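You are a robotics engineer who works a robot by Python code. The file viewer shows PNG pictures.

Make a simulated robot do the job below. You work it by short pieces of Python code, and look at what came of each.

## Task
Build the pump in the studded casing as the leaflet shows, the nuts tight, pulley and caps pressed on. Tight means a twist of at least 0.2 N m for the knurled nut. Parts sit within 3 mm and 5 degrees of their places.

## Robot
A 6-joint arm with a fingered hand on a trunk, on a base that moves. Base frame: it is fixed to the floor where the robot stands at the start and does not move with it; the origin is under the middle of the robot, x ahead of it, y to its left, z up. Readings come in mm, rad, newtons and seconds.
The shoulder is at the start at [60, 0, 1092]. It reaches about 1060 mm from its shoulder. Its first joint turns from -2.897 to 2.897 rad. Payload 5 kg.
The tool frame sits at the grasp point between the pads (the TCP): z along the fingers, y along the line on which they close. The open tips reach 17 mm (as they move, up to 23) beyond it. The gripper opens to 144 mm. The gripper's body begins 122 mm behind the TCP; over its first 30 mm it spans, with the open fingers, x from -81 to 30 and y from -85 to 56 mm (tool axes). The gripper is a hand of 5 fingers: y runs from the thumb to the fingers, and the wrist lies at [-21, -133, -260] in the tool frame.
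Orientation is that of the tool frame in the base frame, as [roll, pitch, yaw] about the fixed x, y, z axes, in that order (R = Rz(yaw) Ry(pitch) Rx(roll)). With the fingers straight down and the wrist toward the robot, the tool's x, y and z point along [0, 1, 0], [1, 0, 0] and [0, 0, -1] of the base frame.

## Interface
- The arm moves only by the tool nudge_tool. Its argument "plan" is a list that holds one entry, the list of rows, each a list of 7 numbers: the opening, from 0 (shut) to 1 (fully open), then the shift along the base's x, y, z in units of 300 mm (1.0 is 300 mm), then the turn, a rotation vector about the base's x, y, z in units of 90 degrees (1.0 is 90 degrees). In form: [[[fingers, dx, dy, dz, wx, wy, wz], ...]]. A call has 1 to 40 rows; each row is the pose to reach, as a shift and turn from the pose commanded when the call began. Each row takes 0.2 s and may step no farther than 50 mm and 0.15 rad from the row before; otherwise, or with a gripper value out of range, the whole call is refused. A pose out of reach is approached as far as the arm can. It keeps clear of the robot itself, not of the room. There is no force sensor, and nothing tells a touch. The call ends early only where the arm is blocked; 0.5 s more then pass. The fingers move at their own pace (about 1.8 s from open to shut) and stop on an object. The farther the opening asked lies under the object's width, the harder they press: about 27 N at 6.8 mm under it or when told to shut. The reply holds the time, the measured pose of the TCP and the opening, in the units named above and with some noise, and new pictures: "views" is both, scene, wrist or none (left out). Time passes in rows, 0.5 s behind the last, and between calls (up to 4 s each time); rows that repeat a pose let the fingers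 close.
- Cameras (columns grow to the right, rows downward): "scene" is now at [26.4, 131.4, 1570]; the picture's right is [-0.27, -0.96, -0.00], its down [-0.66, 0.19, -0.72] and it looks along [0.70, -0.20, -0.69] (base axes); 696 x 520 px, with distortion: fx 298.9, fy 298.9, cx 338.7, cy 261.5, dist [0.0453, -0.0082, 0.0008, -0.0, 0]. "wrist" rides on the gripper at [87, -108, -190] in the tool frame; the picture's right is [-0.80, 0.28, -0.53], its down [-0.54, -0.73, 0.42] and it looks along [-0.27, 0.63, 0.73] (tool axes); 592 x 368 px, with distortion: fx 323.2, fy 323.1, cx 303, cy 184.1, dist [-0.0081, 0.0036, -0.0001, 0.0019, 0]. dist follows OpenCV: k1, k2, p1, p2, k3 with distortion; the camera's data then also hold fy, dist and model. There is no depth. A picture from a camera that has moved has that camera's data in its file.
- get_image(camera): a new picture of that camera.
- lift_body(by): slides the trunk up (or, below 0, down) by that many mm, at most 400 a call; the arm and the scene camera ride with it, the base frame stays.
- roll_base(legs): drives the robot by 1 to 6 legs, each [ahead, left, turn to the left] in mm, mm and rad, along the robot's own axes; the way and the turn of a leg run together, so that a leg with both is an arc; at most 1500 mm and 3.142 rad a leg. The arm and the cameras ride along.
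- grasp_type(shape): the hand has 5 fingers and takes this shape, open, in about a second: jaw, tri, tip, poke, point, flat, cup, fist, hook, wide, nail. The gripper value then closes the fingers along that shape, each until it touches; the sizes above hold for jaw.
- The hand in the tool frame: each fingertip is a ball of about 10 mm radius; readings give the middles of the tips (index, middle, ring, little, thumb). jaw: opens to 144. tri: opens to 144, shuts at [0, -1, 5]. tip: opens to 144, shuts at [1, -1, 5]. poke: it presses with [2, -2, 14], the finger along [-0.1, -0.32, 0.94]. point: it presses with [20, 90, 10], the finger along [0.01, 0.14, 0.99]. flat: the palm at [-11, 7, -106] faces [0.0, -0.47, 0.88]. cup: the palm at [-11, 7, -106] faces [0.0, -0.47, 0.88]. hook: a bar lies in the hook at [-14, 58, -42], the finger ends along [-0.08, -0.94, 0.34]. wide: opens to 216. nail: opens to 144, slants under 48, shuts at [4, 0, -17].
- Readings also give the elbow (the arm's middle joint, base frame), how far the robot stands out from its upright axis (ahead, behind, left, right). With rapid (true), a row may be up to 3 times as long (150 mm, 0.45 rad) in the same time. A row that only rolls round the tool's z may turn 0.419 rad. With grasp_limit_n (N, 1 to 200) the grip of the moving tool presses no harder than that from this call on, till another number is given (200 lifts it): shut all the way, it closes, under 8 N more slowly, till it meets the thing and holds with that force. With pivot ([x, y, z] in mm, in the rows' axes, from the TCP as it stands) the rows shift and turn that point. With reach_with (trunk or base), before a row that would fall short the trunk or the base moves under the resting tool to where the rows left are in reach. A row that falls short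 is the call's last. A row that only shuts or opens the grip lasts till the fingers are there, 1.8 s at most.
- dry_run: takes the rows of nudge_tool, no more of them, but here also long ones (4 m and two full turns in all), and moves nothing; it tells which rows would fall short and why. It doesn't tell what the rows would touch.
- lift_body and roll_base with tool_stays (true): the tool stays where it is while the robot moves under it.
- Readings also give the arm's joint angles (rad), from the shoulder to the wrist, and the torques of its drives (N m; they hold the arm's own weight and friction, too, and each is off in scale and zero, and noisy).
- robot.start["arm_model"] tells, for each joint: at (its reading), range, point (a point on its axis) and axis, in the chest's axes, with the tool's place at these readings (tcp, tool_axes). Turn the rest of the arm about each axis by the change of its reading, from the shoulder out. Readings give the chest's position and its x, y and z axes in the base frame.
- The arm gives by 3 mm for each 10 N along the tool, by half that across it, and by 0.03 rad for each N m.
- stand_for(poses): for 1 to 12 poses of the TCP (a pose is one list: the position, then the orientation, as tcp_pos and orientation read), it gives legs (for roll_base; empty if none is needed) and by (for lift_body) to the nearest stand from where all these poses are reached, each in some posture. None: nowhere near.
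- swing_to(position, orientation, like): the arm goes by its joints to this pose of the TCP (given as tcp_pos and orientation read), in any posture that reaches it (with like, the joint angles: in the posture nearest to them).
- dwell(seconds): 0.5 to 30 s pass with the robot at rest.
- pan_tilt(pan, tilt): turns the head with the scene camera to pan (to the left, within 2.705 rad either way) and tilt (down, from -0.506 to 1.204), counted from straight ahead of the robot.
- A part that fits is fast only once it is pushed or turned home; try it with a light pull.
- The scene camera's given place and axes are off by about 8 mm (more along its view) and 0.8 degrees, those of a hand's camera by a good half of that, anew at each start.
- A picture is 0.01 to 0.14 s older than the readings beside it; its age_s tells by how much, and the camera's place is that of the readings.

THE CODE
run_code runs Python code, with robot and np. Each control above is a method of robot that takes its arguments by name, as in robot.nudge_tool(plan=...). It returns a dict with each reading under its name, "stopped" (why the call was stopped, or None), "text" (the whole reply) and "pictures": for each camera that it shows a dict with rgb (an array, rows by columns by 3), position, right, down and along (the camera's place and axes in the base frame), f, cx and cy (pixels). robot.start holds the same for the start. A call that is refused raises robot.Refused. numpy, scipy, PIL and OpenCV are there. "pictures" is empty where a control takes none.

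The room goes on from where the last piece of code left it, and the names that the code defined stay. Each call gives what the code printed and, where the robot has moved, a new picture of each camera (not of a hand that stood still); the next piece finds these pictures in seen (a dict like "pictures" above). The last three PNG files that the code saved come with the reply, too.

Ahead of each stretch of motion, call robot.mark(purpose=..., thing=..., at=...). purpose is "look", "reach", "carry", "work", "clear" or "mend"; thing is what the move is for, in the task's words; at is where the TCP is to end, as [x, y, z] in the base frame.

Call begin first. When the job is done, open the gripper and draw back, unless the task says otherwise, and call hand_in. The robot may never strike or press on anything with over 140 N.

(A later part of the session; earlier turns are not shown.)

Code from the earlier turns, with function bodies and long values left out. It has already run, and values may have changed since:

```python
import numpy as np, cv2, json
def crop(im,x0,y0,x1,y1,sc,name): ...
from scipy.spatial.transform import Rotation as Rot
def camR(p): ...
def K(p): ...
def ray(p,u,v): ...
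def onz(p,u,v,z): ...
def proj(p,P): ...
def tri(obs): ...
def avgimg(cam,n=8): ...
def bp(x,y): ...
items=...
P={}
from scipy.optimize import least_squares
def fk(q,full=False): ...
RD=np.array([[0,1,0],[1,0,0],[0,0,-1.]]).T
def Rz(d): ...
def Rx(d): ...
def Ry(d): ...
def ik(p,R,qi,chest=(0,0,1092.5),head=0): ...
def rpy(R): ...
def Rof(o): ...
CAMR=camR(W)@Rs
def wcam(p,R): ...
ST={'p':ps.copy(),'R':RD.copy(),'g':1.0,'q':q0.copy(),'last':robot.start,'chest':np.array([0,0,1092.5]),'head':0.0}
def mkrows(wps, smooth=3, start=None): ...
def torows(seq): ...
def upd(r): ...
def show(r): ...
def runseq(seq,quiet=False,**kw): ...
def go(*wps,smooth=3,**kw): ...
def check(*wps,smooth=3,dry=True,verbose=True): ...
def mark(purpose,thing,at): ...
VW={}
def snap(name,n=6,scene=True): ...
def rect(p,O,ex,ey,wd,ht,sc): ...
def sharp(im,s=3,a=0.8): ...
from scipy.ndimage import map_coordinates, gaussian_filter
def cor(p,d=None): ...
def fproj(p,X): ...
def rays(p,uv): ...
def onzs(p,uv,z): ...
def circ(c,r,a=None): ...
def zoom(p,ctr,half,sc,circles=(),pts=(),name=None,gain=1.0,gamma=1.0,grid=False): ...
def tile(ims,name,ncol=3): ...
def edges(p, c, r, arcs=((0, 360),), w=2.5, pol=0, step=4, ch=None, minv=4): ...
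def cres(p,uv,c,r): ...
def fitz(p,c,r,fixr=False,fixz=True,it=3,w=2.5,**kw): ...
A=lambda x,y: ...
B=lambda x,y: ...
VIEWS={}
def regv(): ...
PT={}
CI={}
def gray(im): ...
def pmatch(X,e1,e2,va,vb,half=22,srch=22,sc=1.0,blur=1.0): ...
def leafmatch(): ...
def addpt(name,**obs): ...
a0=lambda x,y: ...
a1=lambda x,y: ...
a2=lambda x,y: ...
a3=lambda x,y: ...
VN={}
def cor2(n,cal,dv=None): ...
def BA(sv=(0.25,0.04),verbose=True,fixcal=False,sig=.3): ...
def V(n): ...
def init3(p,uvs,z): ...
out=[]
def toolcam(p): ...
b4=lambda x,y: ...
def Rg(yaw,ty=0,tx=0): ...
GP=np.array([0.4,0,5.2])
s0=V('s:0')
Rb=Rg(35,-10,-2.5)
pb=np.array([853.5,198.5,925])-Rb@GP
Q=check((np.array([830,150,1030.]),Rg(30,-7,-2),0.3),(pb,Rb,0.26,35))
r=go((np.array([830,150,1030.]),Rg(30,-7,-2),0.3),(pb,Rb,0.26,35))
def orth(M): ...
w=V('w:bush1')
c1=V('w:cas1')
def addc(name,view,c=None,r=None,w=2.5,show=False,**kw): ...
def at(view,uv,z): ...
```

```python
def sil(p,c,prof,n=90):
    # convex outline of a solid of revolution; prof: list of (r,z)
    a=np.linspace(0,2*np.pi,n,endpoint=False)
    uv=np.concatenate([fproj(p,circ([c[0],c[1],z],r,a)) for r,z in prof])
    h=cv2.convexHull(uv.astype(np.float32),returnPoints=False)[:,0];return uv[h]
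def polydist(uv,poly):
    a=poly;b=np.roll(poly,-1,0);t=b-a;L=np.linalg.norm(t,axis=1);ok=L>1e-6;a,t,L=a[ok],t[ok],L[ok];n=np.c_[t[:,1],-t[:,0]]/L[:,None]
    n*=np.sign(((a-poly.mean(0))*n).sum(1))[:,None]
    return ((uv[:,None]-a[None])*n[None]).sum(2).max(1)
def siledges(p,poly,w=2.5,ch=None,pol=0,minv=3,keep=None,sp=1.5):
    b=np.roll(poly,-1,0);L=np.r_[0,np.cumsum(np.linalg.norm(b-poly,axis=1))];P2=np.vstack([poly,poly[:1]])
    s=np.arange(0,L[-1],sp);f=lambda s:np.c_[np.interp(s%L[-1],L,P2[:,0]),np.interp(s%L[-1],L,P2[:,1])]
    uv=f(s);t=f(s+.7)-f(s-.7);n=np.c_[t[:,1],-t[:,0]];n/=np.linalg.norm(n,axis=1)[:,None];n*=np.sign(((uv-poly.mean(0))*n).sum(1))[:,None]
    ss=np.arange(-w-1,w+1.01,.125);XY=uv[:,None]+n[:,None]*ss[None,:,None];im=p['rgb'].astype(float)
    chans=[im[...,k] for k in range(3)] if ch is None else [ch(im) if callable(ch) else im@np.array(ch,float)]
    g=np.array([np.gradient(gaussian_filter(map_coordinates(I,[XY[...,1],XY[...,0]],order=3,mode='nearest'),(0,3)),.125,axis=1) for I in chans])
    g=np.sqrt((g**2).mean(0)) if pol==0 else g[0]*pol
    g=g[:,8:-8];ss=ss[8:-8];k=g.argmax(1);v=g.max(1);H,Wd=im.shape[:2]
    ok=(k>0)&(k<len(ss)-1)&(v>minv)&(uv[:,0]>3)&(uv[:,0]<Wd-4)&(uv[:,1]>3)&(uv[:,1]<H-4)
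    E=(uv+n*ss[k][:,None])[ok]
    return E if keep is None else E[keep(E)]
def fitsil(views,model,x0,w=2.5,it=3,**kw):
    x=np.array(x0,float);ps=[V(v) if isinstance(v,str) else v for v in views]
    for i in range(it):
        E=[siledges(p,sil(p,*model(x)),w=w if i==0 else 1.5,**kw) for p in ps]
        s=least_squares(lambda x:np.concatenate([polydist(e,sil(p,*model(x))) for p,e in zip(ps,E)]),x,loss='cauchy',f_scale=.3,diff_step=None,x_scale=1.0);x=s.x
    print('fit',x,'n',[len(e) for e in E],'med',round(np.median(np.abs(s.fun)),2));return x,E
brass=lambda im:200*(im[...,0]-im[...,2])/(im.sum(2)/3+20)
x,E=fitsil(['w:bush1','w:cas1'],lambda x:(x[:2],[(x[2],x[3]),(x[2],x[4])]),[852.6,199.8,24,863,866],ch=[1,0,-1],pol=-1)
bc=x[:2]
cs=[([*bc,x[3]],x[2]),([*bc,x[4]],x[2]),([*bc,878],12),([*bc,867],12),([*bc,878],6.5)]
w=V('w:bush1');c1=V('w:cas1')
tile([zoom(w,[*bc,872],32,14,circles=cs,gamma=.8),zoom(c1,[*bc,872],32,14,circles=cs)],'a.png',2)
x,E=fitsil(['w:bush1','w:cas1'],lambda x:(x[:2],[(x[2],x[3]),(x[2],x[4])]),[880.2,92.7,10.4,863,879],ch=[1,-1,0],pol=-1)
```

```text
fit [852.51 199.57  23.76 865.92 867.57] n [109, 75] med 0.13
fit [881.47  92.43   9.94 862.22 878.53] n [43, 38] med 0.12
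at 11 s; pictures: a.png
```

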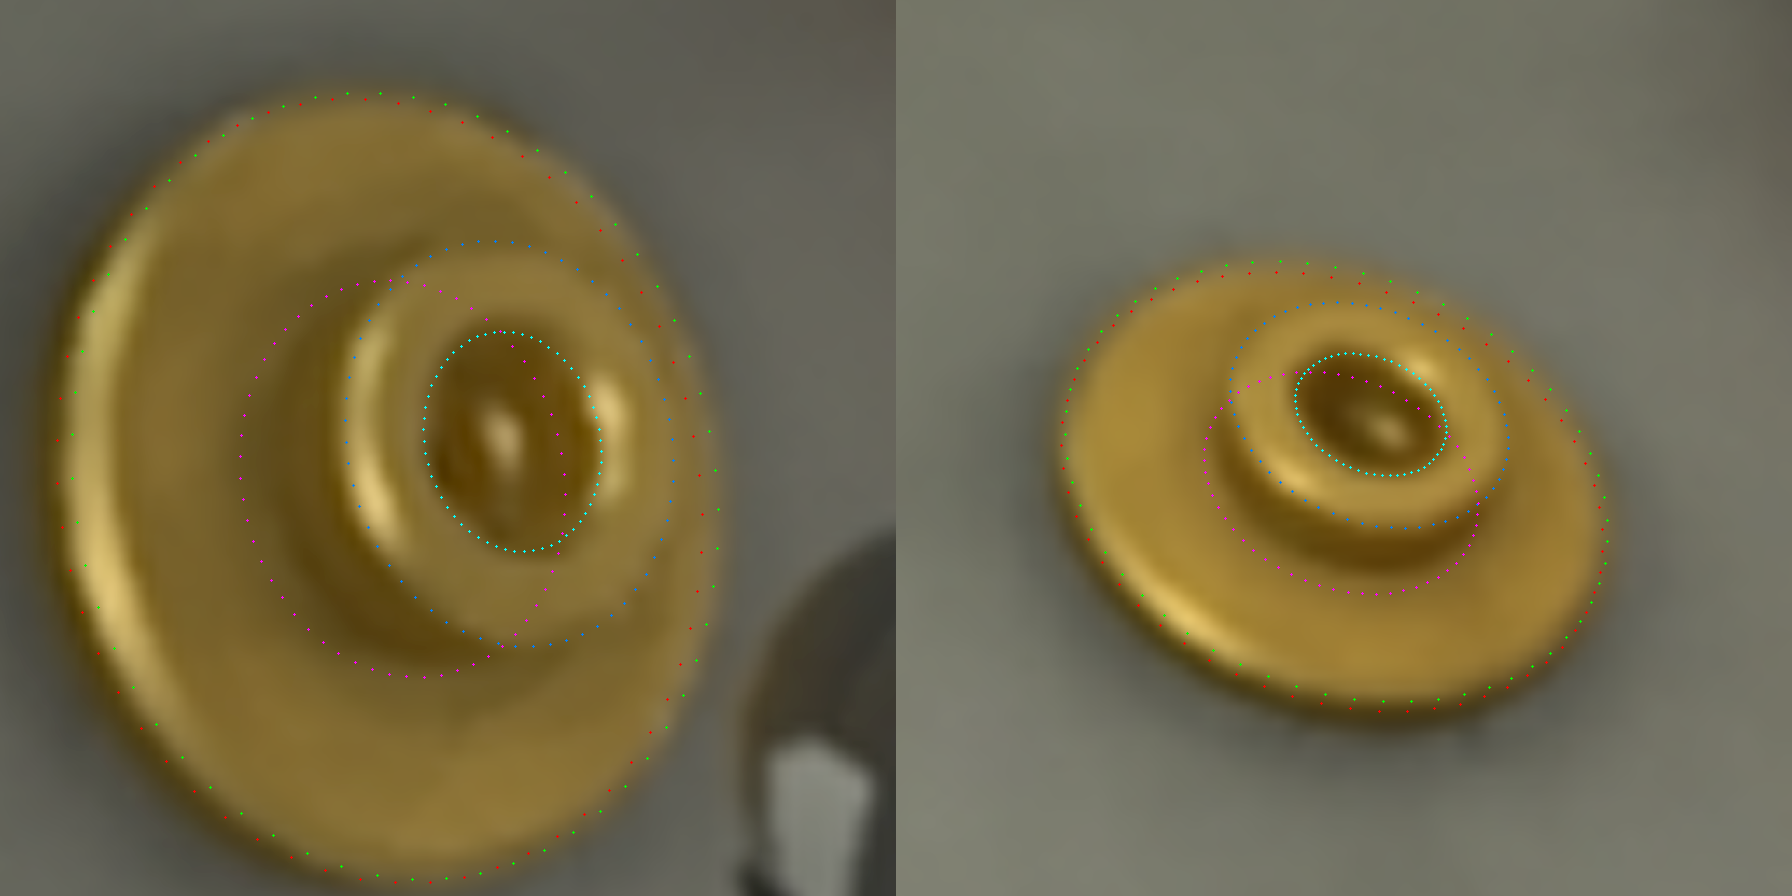

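```python
def camtcp(p):
    # tool pose as told by the hand camera's place
    R=orth(camR(p)).T@CAMRn; return p['position']-R@CAMtn,R
CAMtn=np.mean([v['R'].T@(v['position']-v['tcp']) for v in VW.values()],0);CAMRn=orth(np.mean([orth(camR(v))@v['R'] for v in VW.values()],0))
def look(name,n=6,scene=False):
    snap(name,n,scene);regv();p,R=camtcp(VW[name]);VW[name]['tcpc']=p;VW[name]['Rc']=R
    print(name,'cam tcp',p,'-cmd',p-ST['p'],'rot',np.degrees(Rot.from_matrix(R@ST['R'].T).as_rotvec()),'tips',VW[name]['tips'][[0,4]].tolist());return V('w:'+name)
print(CAMtn,[camtcp(v)[0]-v['cp'] for v in VW.values()])
pb=np.array([852.3,199.6,876.5])-Rb@GP
mark('reach','bush',pb)
r=go((pb+[0,0,10],Rb,0.22,20),(pb,Rb,0.22,5),smooth=2)
w=look('bush2')
zoom(w,(295,250),(70,70),9,circles=cs,pts=w['tcp']+w['tips']@w['R'].T,gamma=.7,name='a.png');
```

```text
[  87.79 -108.32 -189.24] [array([-0.67,  0.51, -0.72]), array([-0.11, -0.57,  0.7 ]), array([-0.19, -0.64,  0.61]), array([0.44, 0.09, 0.53]), array([ 0.04,  1.01, -0.22])]
t 11.9 stop None tcp [851.5 201.  882.6] err [-0.32  1.11  0.91] rerr [-0.1   0.18 -0.26] gap 28.9 q [-0.21  0.85  0.    1.21  0.2   0.46 -0.82] tq [  0.37 -31.15   0.23 -13.51   0.33  -2.25   0.05]
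bush2 cam tcp [851.71 201.05 883.04] -cmd [-0.11  1.17  1.36] rot [-0.02  0.19 -0.25] tips [[-0.6, 25.5, 5.7], [-0.3, -26.7, 3.5]]
at 12 s; pictures: scene, wrist, a.png
```

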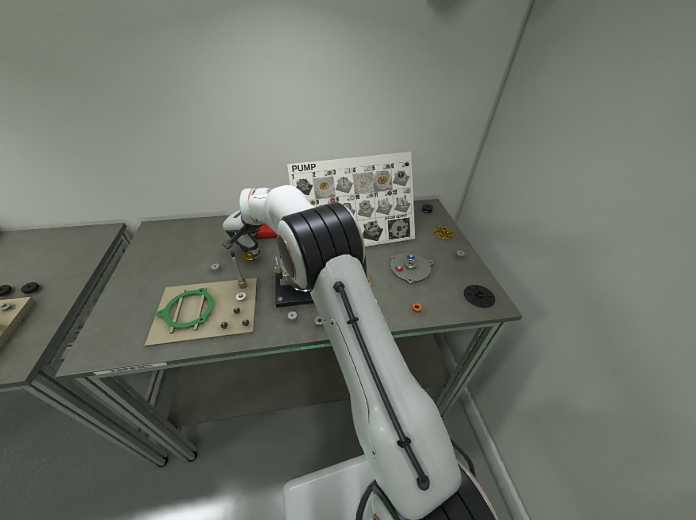

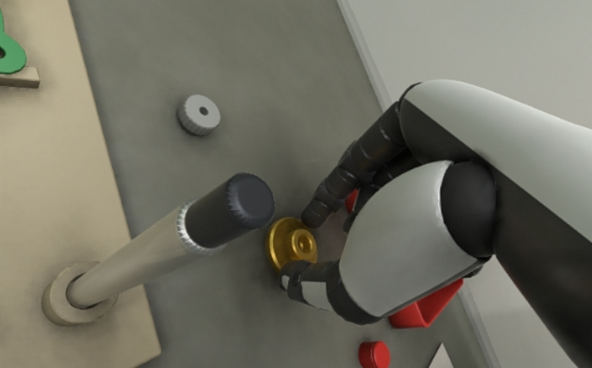

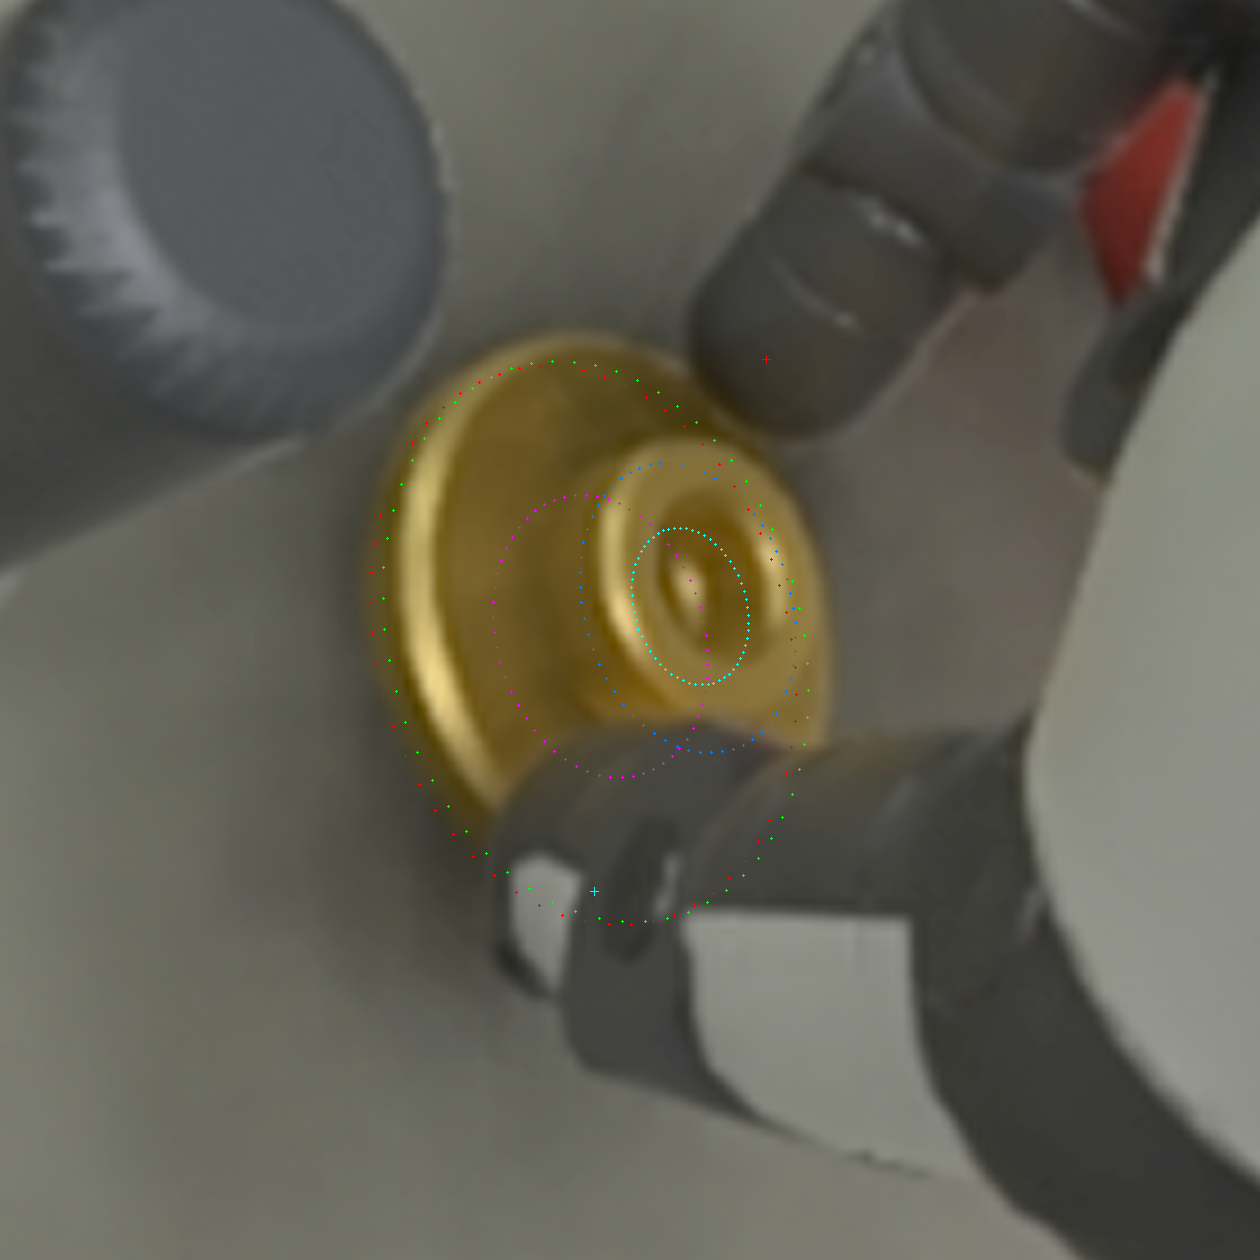

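```python
for n,kw in [('nutLh',dict(pol=1,step=10,w=4)),('nutL',dict(pol=-1,arcs=((-110,140),),w=4))]:
    c,r_,uv,e=fitz(w,CI[n]['c'],CI[n]['r'],**kw);print(n,c-CI[n]['c'],r_,e)
c,r_,uv,e=fitz(w,at('w:bush2',(250,198),1005.2),3.7,pol=-1);print(c-CI['shtop']['c'],r_,e)
print(fproj(w,PT['boardc']['X']),fproj(w,CI['red']['c']))
print(at('w:bush2',(225+714/9,180+577/9),878.6))
for k in ['bush1','bush2']:
    p=toolcam(V('w:'+k));print(k,p['position'],fproj(p,p['tips'][[0,4]]))
tile([zoom(w,CI['nutL']['c'],30,8,circles=[(CI[n]['c'],CI[n]['r']) for n in ['nutL','nutLh']]),zoom(w,CI['shtop']['c'],30,8,circles=[(CI[n]['c'],CI[n]['r']) for n in ['shtop']]),zoom(w,PT['boardc']['X'],30,8,pts=[PT['boardc']['X']]),zoom(w,CI['red']['c'],30,8,circles=[(CI[n]['c'],CI[n]['r']) for n in ['red']])],'a.png',4)
```

```text
nutLh [1.99 0.89 0.  ] 3.312409538360427 0.007165698003396904
nutL [2.01 0.98 0.  ] 12.846766130925639 0.020416026151464393
[2.17 0.2  0.04] 3.6049302336082785 0.2454987346028728
[158.31 354.19] [380.95 356.57]
[855.98 200.15 878.6 ]
bush1 [  89.81 -116.4  -189.31] [[311.02 215.25]
 [291.26 282.13]]
bush2 [  88.43 -115.32 -190.83] [[309.7  219.42]
 [290.51 278.56]]
at 12 s; pictures: a.png
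```

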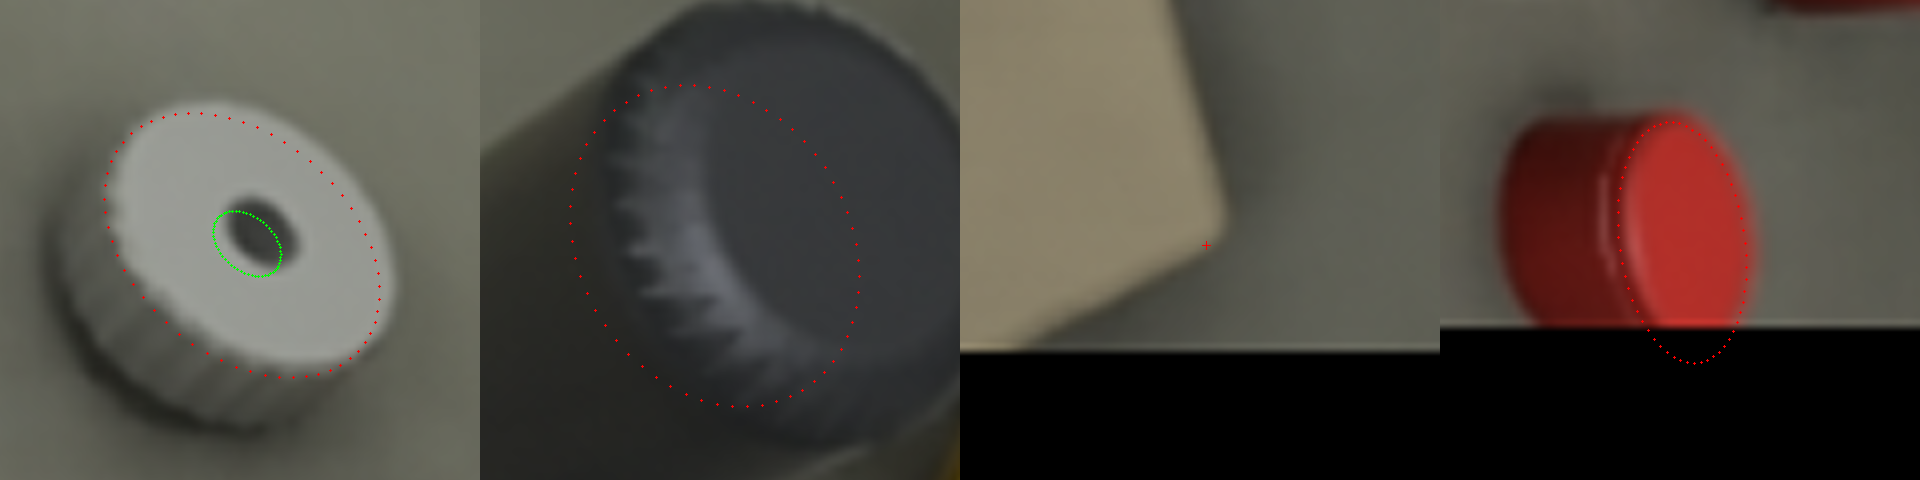

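```python
for i in range(3):
    rr=robot.get_image(camera='wrist');p=rr['pictures']['wrist'];print(rr.keys(),p['position'],p['along']*100,p['age_s'])
print(VW['bush2']['position'],VW['bush2']['along']*100, seen['wrist']['position'])
w2=look('bush2b')
for ww in (w,w2):
    c,r_,uv,e=fitz(ww,CI['nutLh']['c'],3.2,pol=1,step=10,w=4);print(c,fproj(ww,c))
```

```text
dict_keys(['stopped', 'text', 'taken', 'pictures']) [ 689.2  233.2 1049.8] [ 75.88   5.2  -64.93] 0.046
dict_keys(['stopped', 'text', 'taken', 'pictures']) [ 689.2  233.2 1049.8] [ 75.88   5.2  -64.93] 0.046
dict_keys(['stopped', 'text', 'taken', 'pictures']) [ 689.2  233.2 1049.8] [ 75.88   5.2  -64.93] 0.046
[ 689.2  233.2 1049.8] [ 75.88   5.2  -64.93] [ 689.2  233.2 1049.8]
bush2b cam tcp [851.71 201.05 883.04] -cmd [-0.11  1.17  1.36] rot [-0.02  0.19 -0.25] tips [[-0.6, 25.5, 5.7], [-0.3, -26.7, 3.5]]
[824.07 316.39 874.62] [203.32 110.63]
[824.07 316.39 874.62] [203.33 110.63]
at 12 s; pictures: none, as the robot has not moved
```

```python
del VW['bush2b'];del VIEWS['w:bush2b']
addc('nutL','w:bush2',pol=-1,arcs=((-110,140),),w=4);addc('nutLh','w:bush2',pol=1,step=10,w=4);addc('shtop','w:bush2',at('w:bush2',(250,198),1005.2),3.7,pol=-1)
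addc('red','w:bush2',pol=-1,ch=[1,0,0])
addpt('boardc',w_bush2=(161.2,353));addpt('bush',w_bush2=(225+714/9,180+577/9))
for v in VW.values():
    v.setdefault('given',{k:np.array(v[k]) for k in ['position','right','down','along']})
def setpose(v,mode):
    if mode=='given': v.update(v['given']);return
    if mode=='meas': p,R=v['tcp'],v['R']
    elif mode=='cmd': p,R=v['cp'],v['cR']
    else:
        a=camtcp(v['given']);wts=np.array(mode,float)/sum(mode)
        p=wts@np.array([a[0],v['tcp'],v['cp']]);R=Rot.from_matrix([a[1],v['R'],v['cR']]).mean(weights=wts).as_matrix()
    v['position']=p+R@CAMtn;v['right'],v['down'],v['along']=CAMRn@R.T;v['tp'],v['tR']=p,R
import io,contextlib
for mode in ['given','meas','cmd',(1,1,0),(1,1,1)]:
    for v in VW.values(): setpose(v,mode)
    VN.clear();print(mode);BA(sv=(.3,.05),verbose=False);print({k[2:]:np.round(v,2).tolist() for k,v in VN.items() if k[0]=='w'}, PT['bush']['X'])
```

```text
nutL w:bush2 [823.89 316.33 874.78] 12.85 63 0.02
nutLh w:bush2 [824.07 316.38 874.62] 3.31 36 0.01
shtop w:bush2 [ 720.21  234.63 1005.2 ] 3.6 26 0.25
red w:bush2 [881.74  92.27 879.53] 10.99 60 0.13
given
cost 106.3 1122 w [-3.72  4.31 -7.99  0.31 -0.18 -0.01] [1.58 1.19 1.89 0.1  0.1  0.11] 
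s [ 4.06 -3.72 14.72 -0.   -0.48 -0.23] [2.82 3.3  2.05 0.19 0.16 0.13]
{'0': [0.0, 0.04, -0.09, -0.0, -0.01, 0.01], 'bush1': [0.75, -0.02, 0.05, -0.04, -0.03, -0.01], 'bush2': [-0.67, 0.27, -0.07, -0.0, -0.04, 0.02], 'cas1': [-0.04, -0.23, 0.04, 0.06, 0.06, -0.01], 'leaf1': [-0.09, -0.01, 0.02, -0.0, 0.01, -0.02]} [849.29 200.54 881.42]
meas
cost 101.2 1122 w [-3.68  0.79 -8.21  0.24 -0.11 -0.02] [1.58 1.19 1.89 0.1  0.1  0.11] 
s [ 4.37 -7.53 14.56  0.12 -0.29 -0.14] [2.85 3.38 2.07 0.19 0.17 0.13]
{'0': [-0.01, 0.04, -0.11, -0.01, 0.0, 0.02], 'bush1': [-0.06, 0.04, -0.03, -0.0, -0.0, -0.03], 'bush2': [0.06, 0.17, -0.08, -0.04, -0.06, 0.03], 'cas1': [0.01, -0.28, 0.13, 0.06, 0.06, -0.02], 'leaf1': [-0.04, 0.04, 0.04, 0.01, 0.0, 0.0]} [851.65 203.73 881.63]
cmd
cost 102.9 1122 w [-2.48  2.11 -4.34  0.26 -0.22  0.1 ] [1.59 1.18 1.91 0.1  0.1  0.11] 
s [ 4.83 -5.93 17.78 -0.01 -0.39 -0.01] [2.87 3.34 2.08 0.19 0.17 0.13]
{'0': [-0.05, 0.0, -0.17, -0.04, 0.01, 0.03], 'bush1': [0.26, 0.07, 0.22, -0.0, -0.07, -0.04], 'bush2': [-0.28, 0.02, -0.32, -0.01, 0.01, 0.03], 'cas1': [0.1, -0.05, 0.14, 0.05, 0.05, 0.01], 'leaf1': [-0.06, -0.02, 0.1, -0.0, 0.0, -0.02]} [854.88 201.07 878.8 ]
(1, 1, 0)
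cost 100.8 1122 w [-3.73  2.56 -8.09  0.27 -0.15 -0.01] [1.58 1.19 1.89 0.1  0.1  0.11] 
s [ 4.23 -5.61 14.6   0.06 -0.39 -0.18] [2.82 3.34 2.06 0.19 0.16 0.13]
{'0': [-0.0, 0.05, -0.1, -0.01, -0.0, 0.02], 'bush1': [0.35, 0.01, 0.01, -0.02, -0.02, -0.02], 'bush2': [-0.3, 0.22, -0.08, -0.02, -0.05, 0.03], 'cas1': [-0.02, -0.26, 0.09, 0.06, 0.06, -0.02], 'leaf1': [-0.06, 0.01, 0.03, 0.0, 0.01, -0.01]} [850.45 202.14 881.52]
(1, 1, 1)
cost 100.0 1122 w [-3.35  2.42 -6.84  0.27 -0.17  0.03] [1.58 1.18 1.89 0.1  0.1  0.11] 
s [ 4.43 -5.69 15.65  0.03 -0.39 -0.12] [2.83 3.34 2.06 0.19 0.16 0.13]
{'0': [-0.02, 0.03, -0.12, -0.02, 0.0, 0.02], 'bush1': [0.32, 0.03, 0.08, -0.02, -0.03, -0.03], 'bush2': [-0.29, 0.15, -0.16, -0.02, -0.03, 0.03], 'cas1': [0.02, -0.19, 0.11, 0.05, 0.06, -0.01], 'leaf1': [-0.06, 0.0, 0.05, 0.0, 0.01, -0.01]} [851.9  201.78 880.61]
at 12 s; pictures: none, as the robot has not moved
```

```python
MODE=(1,2,1)
for v in VW.values(): setpose(v,MODE)
VN.clear();BA(sv=(.4,.06),verbose=False)
def look(name,n=6,scene=False):
    v=snap(name,n,scene);v['given']={k:np.array(v[k]) for k in ['position','right','down','along']};setpose(v,MODE);regv();VN.pop('w:'+name,None)
    print(name,'given-cmd',camtcp(v['given'])[0]-ST['p'],'meas-cmd',v['tcp']-ST['p'],'tips',v['tips'][[0,4]].tolist());return V('w:'+name)
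def toolcam(p):
    d=dict(p);R=p.get('tR',p['R']);t=p.get('tp',p['tcp']);d['position']=R.T@(p['position']-t);M=camR(p)@R;d['right'],d['down'],d['along']=M;return d
def grip(g,lim=None,n=1,**kw):
    if lim is not None: kw['grasp_limit_n']=lim
    return runseq([(ST['p'],ST['R'],g)]*n,**kw)
mark('reach','bush',ST['p'])
r=grip(0.0,12);print(r['text'])
w=look('bush3')
zoom(w,(295,250),(60,60),9,pts=w['tp']+w['tips']@w['tR'].T,gamma=.7,name='a.png',grid=True);
```

```text
cost 98.5 1122 w [-2.99  1.91 -7.15  0.28 -0.12 -0.  ] [1.71 1.35 2.12 0.11 0.11 0.12] 
s [ 4.37 -6.51 15.37  0.07 -0.37 -0.15] [2.92 3.41 2.23 0.2  0.17 0.14]
t 12.8 stop None tcp [851.6 201.  882.7] err [-0.22  1.11  1.01] rerr [-0.15  0.15 -0.26] gap 17.5 q [-0.21  0.85  0.    1.21  0.19  0.47 -0.81] tq [ -0.12 -29.54   0.25 -12.44   0.48  -2.31  -0.03]
time: 12.8
tcp_pos: [851.6, 201.0, 882.7]
orientation: [3.101, 0.175, 2.17]
finger_gap: 17.5
shape: tip
fingertips: [[-0.4, 20.6, 6.0], [-12.2, -5.5, -67.1], [-35.2, -9.8, -79.4], [-52.0, -12.2, -88.6], [-0.5, -20.5, 5.4]]
joint angles: [-0.206, 0.848, 0.0, 1.21, 0.19, 0.466, -0.815]
joint torques: [-0.12, -29.54, 0.25, -12.44, 0.48, -2.31, -0.03]
elbow: [345.0, 57.3, 1299.8]
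joints allow a turn about the tool's z of: [0.0, -0.698]
trunk travel left (down, up): [-501.0, 89.0]
robot x, y, heading: [-2.8, 1.3, -0.003]
stands out: [914.0, 319.0, 319.0, 319.0]
chest position: [2.7, 1.2, 1091.6]
chest axes: [[1.0, 0.0, -0.0014], [0.0, 1.0, -0.0008], [0.0014, 0.0008, 1.0]]
head pan, tilt: [-0.274, 0.761]
bush3 given-cmd [-0.12 -0.24  1.98] meas-cmd [-0.22  1.11  1.01] tips [[-0.4, 20.6, 6.0], [-0.5, -20.5, 5.4]]
at 13 s; pictures: scene, wrist, a.png
```

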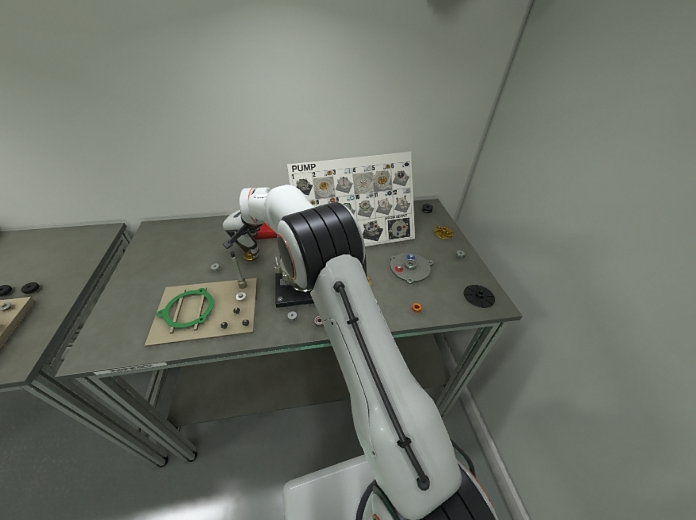

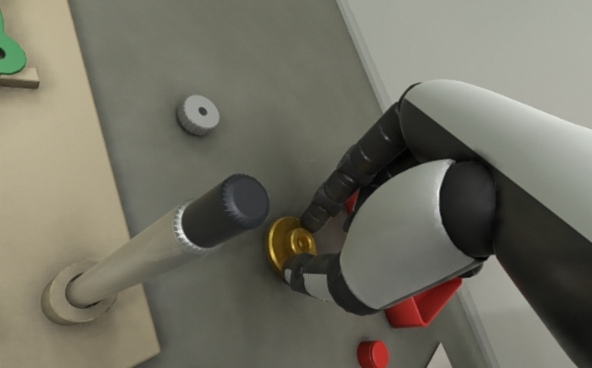

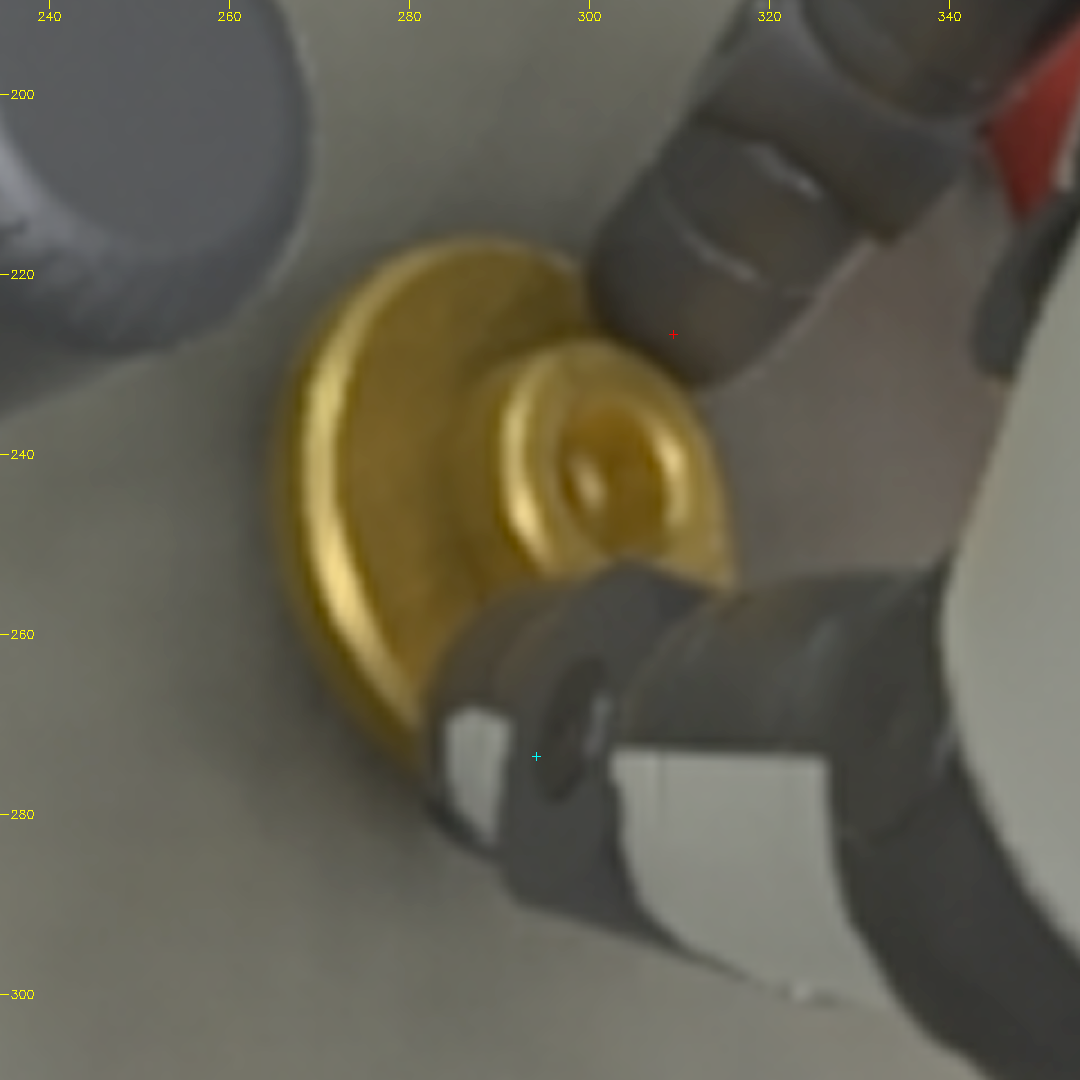

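```python
def track(va,vb,uv,h=10,s=10):
    a=gray(VIEWS[va]['rgb']);b=gray(VIEWS[vb]['rgb'])
    p,st,e=cv2.calcOpticalFlowPyrLK(a.astype(np.uint8),b.astype(np.uint8),np.array([uv],np.float32),None,winSize=(2*h+1,2*h+1),maxLevel=2);return p[0]
F={'nut':(CI['nutLh']['c'],12),'shaft':(CI['shtop']['c'],30),'board':(PT['boardc']['X'],10),'red':(CI['red']['c'],10)}
w2=V('w:bush2')
F['foot']=(at('w:bush2',(75,293),880),20);F['dowel']=(at('w:bush2',(36,76),872),10);F['gask']=(at('w:bush2',(2,52),875),10);F['hub']=(PT['bush']['X'],6)
for n,(X,h) in F.items():
    uv=fproj(w2,X);u2=track('w:bush2','w:bush3',uv,h)
    g2=cor(dict(VW['bush2'],**VW['bush2']['given']));g3=cor(dict(VW['bush3'],**VW['bush3']['given']))
    print(n,'seen',u2-uv,'given predicts',fproj(g3,X)-fproj(g2,X))
print('palm',track('w:bush2','w:bush3',(420,85),10)-[420,85])
print(VW['bush3']['given']['position']-VW['bush2']['given']['position'])
```

```text
nut seen [-0.88  0.28] given predicts [-1.36 -1.33]
shaft seen [-4.23  1.25] given predicts [-3.73 -5.84]
board seen [-0.85 -1.21] given predicts [-1.38 -2.34]
red seen [-1.71 -0.91] given predicts [-1.43 -1.79]
foot seen [-0.48 -0.89] given predicts [-1.45 -2.5 ]
dowel seen [-0.36  0.64] given predicts [-1.5  -1.71]
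gask seen [-0.19  0.64] given predicts [-1.56 -1.77]
hub seen [-1.11 -1.16] given predicts [-1.37 -1.55]
palm [-0.68  0.42]
[-0.2 -1.2  0.4]
at 13 s; pictures: none, as the robot has not moved
```

```python
MODE=(.5,3,.5)
for v in VW.values(): setpose(v,MODE)
VN.clear();BA(sv=(.4,.06),verbose=False)
mark('carry','bush',[674,47,940])
p=ST['p'].copy()
r=go((p+[0,0,8],None,0,5),(p+[0,0,30],None,0,12),smooth=2)
w=look('bush4')
tile([zoom(V('w:bush3'),(295,250),(50,50),9,gamma=.7,grid=True),zoom(w,(295,250),(50,50),9,gamma=.7,grid=True)],'a.png')
```

```text
cost 98.8 1122 w [-3.19  1.4  -7.6   0.26 -0.11 -0.01] [1.71 1.35 2.11 0.11 0.11 0.12] 
s [ 4.29 -6.99 15.06  0.09 -0.34 -0.15] [2.93 3.43 2.23 0.2  0.17 0.14]
t 14.3 stop None tcp [851.9 201.7 910.9] err [ 0.08  1.81 -0.79] rerr [-0.01  0.05 -0.18] gap 0.1 q [-0.21  0.81  0.    1.2   0.15  0.52 -0.8 ] tq [  0.39 -32.28   0.15 -14.56   0.51  -2.65   0.06]
bush4 given-cmd [-0.94  1.89 -0.66] meas-cmd [ 0.08  1.81 -0.79] tips [[1.6, 10.4, 5.5], [0.2, -11.2, 3.5]]
at 14 s; pictures: scene, wrist, a.png
```

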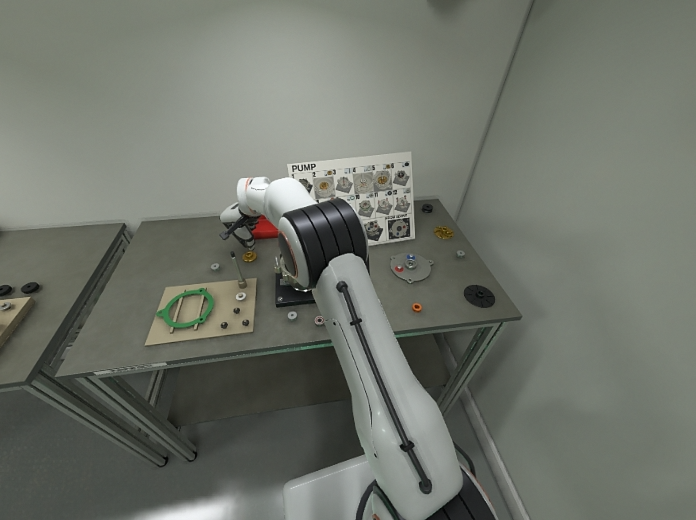

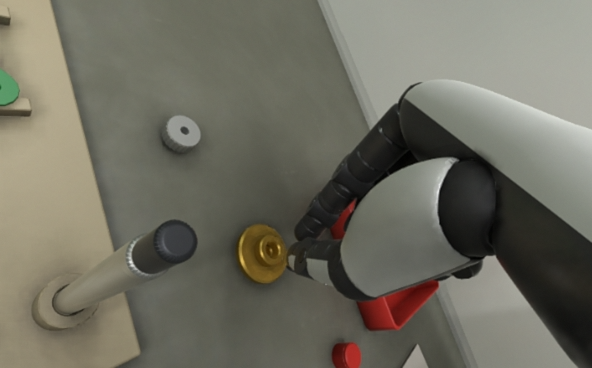

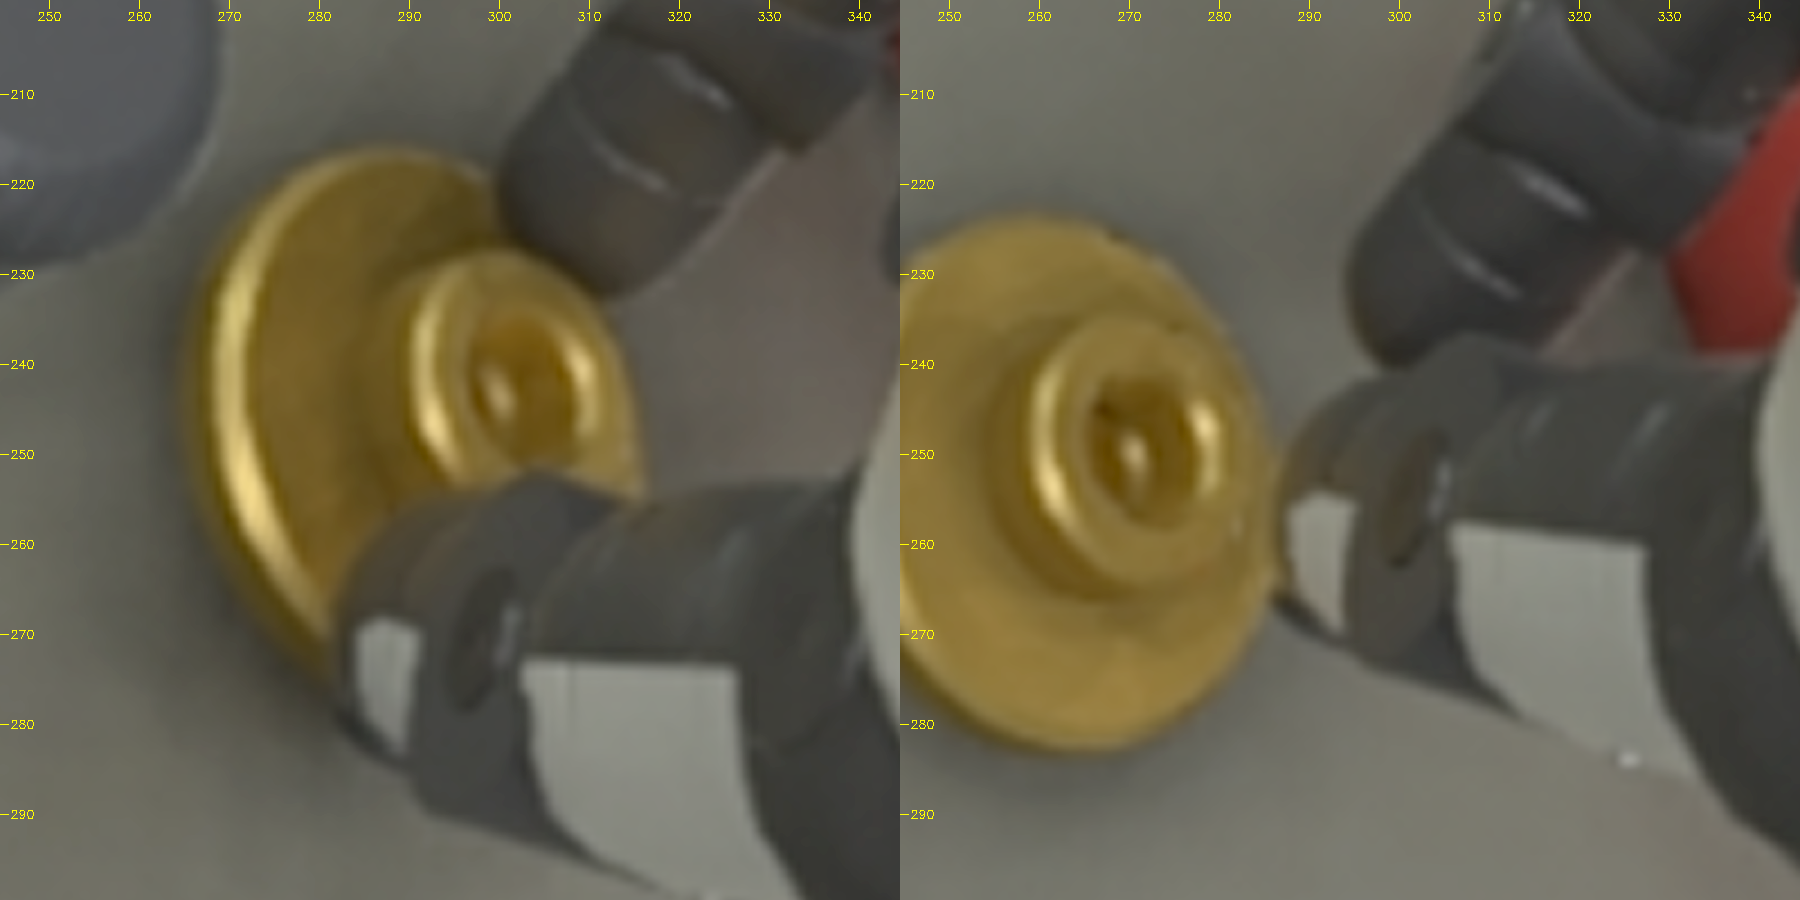

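```python
for vw in ['w:bush3','w:bush4']:
    addc('nutL',vw,pol=-1,arcs=((-110,140),),w=4);addc('nutLh',vw,pol=1,step=10,w=4)
    addc('red',vw,pol=-1,ch=[1,0,0],w=3)
addc('shtop','w:bush4',at('w:bush4',(177.5,239.5),CI['shtop']['c'][2]),3.7,pol=-1)
addpt('boardc',w_bush3=tuple(track('w:bush2','w:bush3',(161.2,353))),w_bush4=tuple(track('w:bush1','w:bush4',(124.7,353.2))))
BA(sv=(.4,.06),verbose=False);print({k[2:]:np.round(v,2).tolist() for k,v in VN.items() if k[0]=='w'})
print([(n,CI[n]['c']) for n in CI],PT['bush']['X'],PT['boardc']['X'])
x,E=fitsil(['w:bush1','w:cas1'],lambda x:(x[:2],[(x[2],x[3]),(x[2],x[4])]),[*PT['bush']['X'][:2],24,868,870],ch=[1,0,-1],pol=-1)
rb,z1,z2=x[2:]
for vw,keep in [('w:bush2',lambda E:(E[:,1]<258)&~((E[:,0]>300)&(E[:,1]<232))),('w:bush3',lambda E:(E[:,1]<255)&~((E[:,0]>299)&(E[:,1]<234))),('w:bush4',lambda E:E[:,0]<283)]:
    y,E=fitsil([vw],lambda y:(y[:2],[(rb,z1),(rb,z2)]),x[:2],w=3.5,ch=[1,0,-1],pol=-1,keep=keep)
    p=V(vw);print(vw,'hub top in tool',p['tR'].T@(np.r_[y,PT['bush']['X'][2]]-p['tp']),'flange edge',p['tR'].T@(np.r_[y,z2]-p['tp']))
bc=y
tile([zoom(V('w:'+k),(305,235),(30,40),10,gamma=.55,pts=V('w:'+k)['tp']+V('w:'+k)['tips']@V('w:'+k)['tR'].T) for k in ['bush2','bush3','bush4']],'a.png')
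```

```text
nutL w:bush3 [821.12 318.64 876.34] 12.71 63 0.01
nutLh w:bush3 [821.23 318.71 876.22] 3.26 36 0.08
red w:bush3 [878.35  96.86 881.04] 10.84 57 0.16
nutL w:bush4 [820.72 318.99 876.34] 12.78 63 0.11
nutLh w:bush4 [820.9  319.08 876.22] 3.29 36 0.03
red w:bush4 [878.61  96.73 881.04] 10.65 62 0.12
shtop w:bush4 [ 716.59  237.22 1007.64] 3.66 84 0.12
cost 130.8 1539 w [-1.94  1.57 -7.78  0.27 -0.07 -0.05] [1.65 1.32 2.06 0.11 0.11 0.12] 
s [ 5.12 -8.42 14.38  0.14 -0.33 -0.16] [2.92 3.4  2.2  0.19 0.17 0.14]
{'0': [-0.02, 0.06, -0.22, -0.03, -0.0, 0.03], 'bush1': [-0.16, 0.2, 0.2, -0.03, 0.01, -0.05], 'bush2': [-0.47, 0.3, 0.11, -0.06, -0.03, 0.01], 'cas1': [0.07, -0.45, 0.19, 0.08, 0.07, -0.03], 'leaf1': [-0.13, 0.09, 0.11, 0.01, 0.01, -0.0], 'bush3': [0.23, -0.09, -0.61, 0.01, -0.02, 0.03], 'bush4': [0.44, -0.09, 0.14, 0.02, -0.04, 0.01]}
[('nutL', array([822.59, 318.64, 876.16])), ('nutLh', array([822.74, 318.72, 876.02])), ('shtop', array([ 717.89,  236.45, 1008.05])), ('red', array([880.79,  94.45, 880.52]))] [852.59 202.32 881.26] [740.64 192.86 868.46]
fit [852.84 202.03  23.86 867.6  869.22] n [109, 75] med 0.13
fit [854.83 203.08] n [63] med 0.25
w:bush2 hub top in tool [0.2  3.89 1.42] flange edge [ 2.29  3.4  13.28]
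fit [855.44 203.35] n [55] med 0.29
w:bush3 hub top in tool [0.3  4.58 1.59] flange edge [ 2.39  4.09 13.44]
fit [849.39 207.98] n [92] med 0.27
w:bush4 hub top in tool [11.75  0.48 28.19] flange edge [13.83 -0.04 40.04]
at 14 s; pictures: a.png
```

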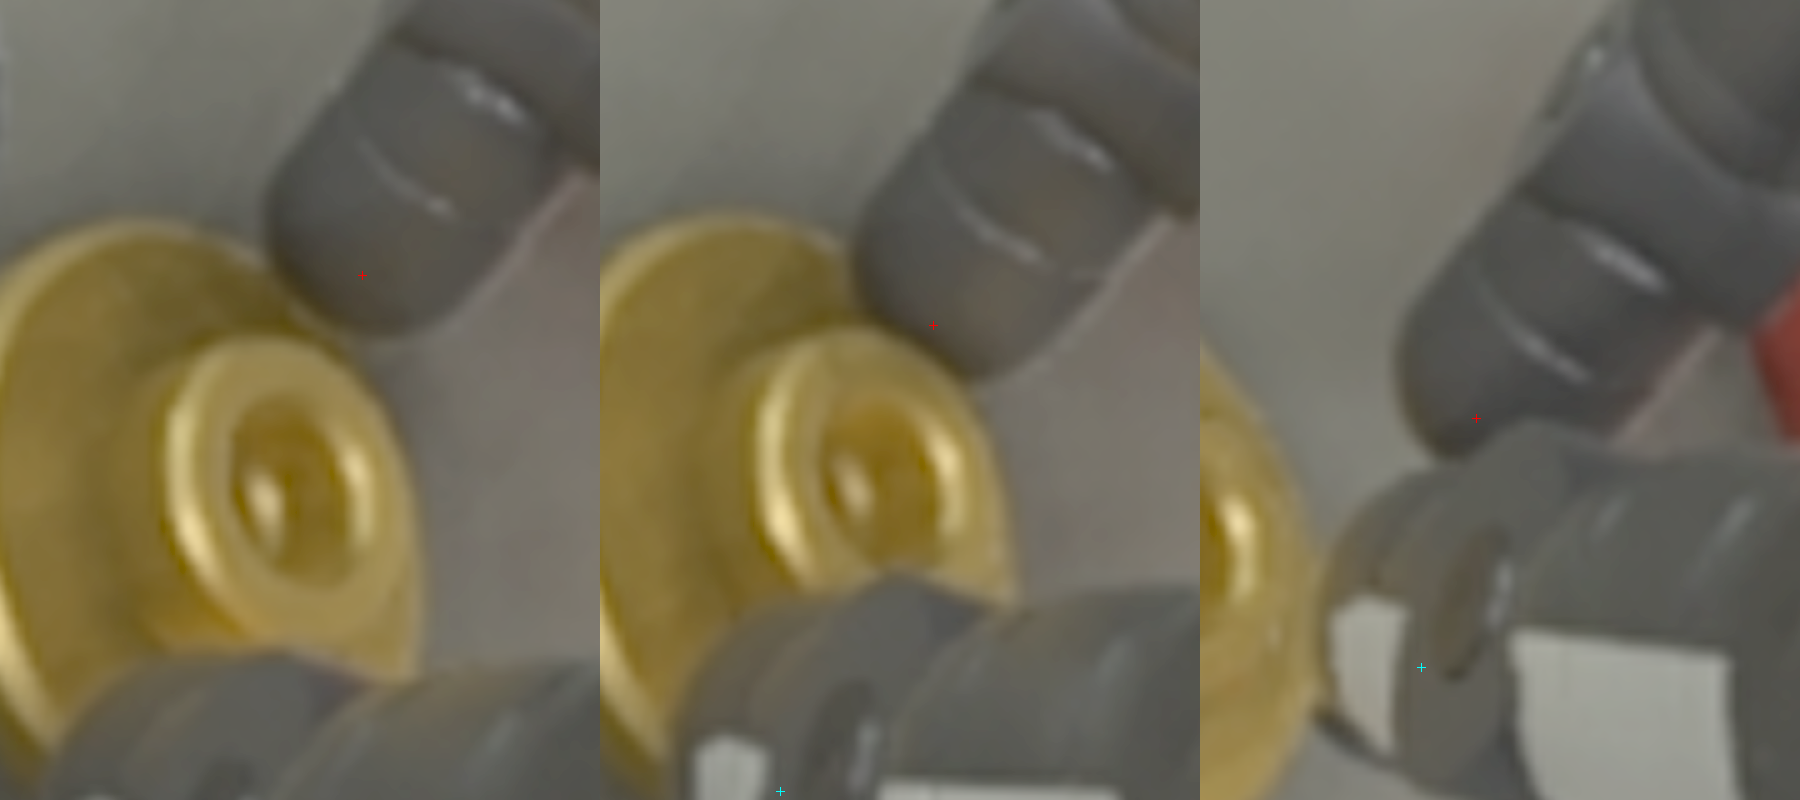

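```python
GP=np.array([0.5,4.0,5.2])
pb=np.r_[bc,0]-Rb@GP-[0,1.4,0];pb[2]=878.0
print(pb,ST['p'])
mark('mend','bush',pb)
r=go((pb+[0,0,26],Rb,0.23,3),(pb+[0,0,10],Rb,0.23,8),(pb,Rb,0.23,4),smooth=2)
w=look('bush5')
y,E=fitsil(['w:bush5'],lambda y:(y[:2],[(rb,z1),(rb,z2)]),bc,w=3.5,ch=[1,0,-1],pol=-1,keep=lambda E:(E[:,1]<258)&~((E[:,0]>300)&(E[:,1]<232)))
print('hub top in tool',w['tR'].T@(np.r_[y,881.3]-w['tp']))
for n,kw in [('nutLh',dict(pol=1,step=10,w=4))]:
    c,r_,uv,e=fitz(w,CI[n]['c'],CI[n]['r'],**kw);print(n,c-CI[n]['c'],r_,e)
zoom(w,(295,250),(50,50),9,pts=w['tp']+w['tips']@w['tR'].T,gamma=.7,name='a.png',grid=True);
```

```text
[845.69 204.49 878.  ] [851.82 199.89 911.69]
t 16.5 stop None tcp [846.4 205.4 880.8] err [0.71 0.91 2.8 ] rerr [ 0.03 -0.   -0.22] gap 33.7 q [-0.21  0.84  0.    1.24  0.2   0.44 -0.81] tq [ -0.11 -29.78   0.05 -12.66   0.5   -2.38   0.03]
bush5 given-cmd [-0.01  1.2   2.51] meas-cmd [0.71 0.91 2.8 ] tips [[0.4, 26.1, 6.2], [-0.3, -28.2, 3.7]]
fit [850.24 208.68] n [27] med 0.24
hub top in tool [ 0.34  5.25 -0.73]
nutLh [0.51 0.04 0.  ] 3.2891562335824154 0.0031762421697181286
at 17 s; pictures: scene, wrist, a.png
```

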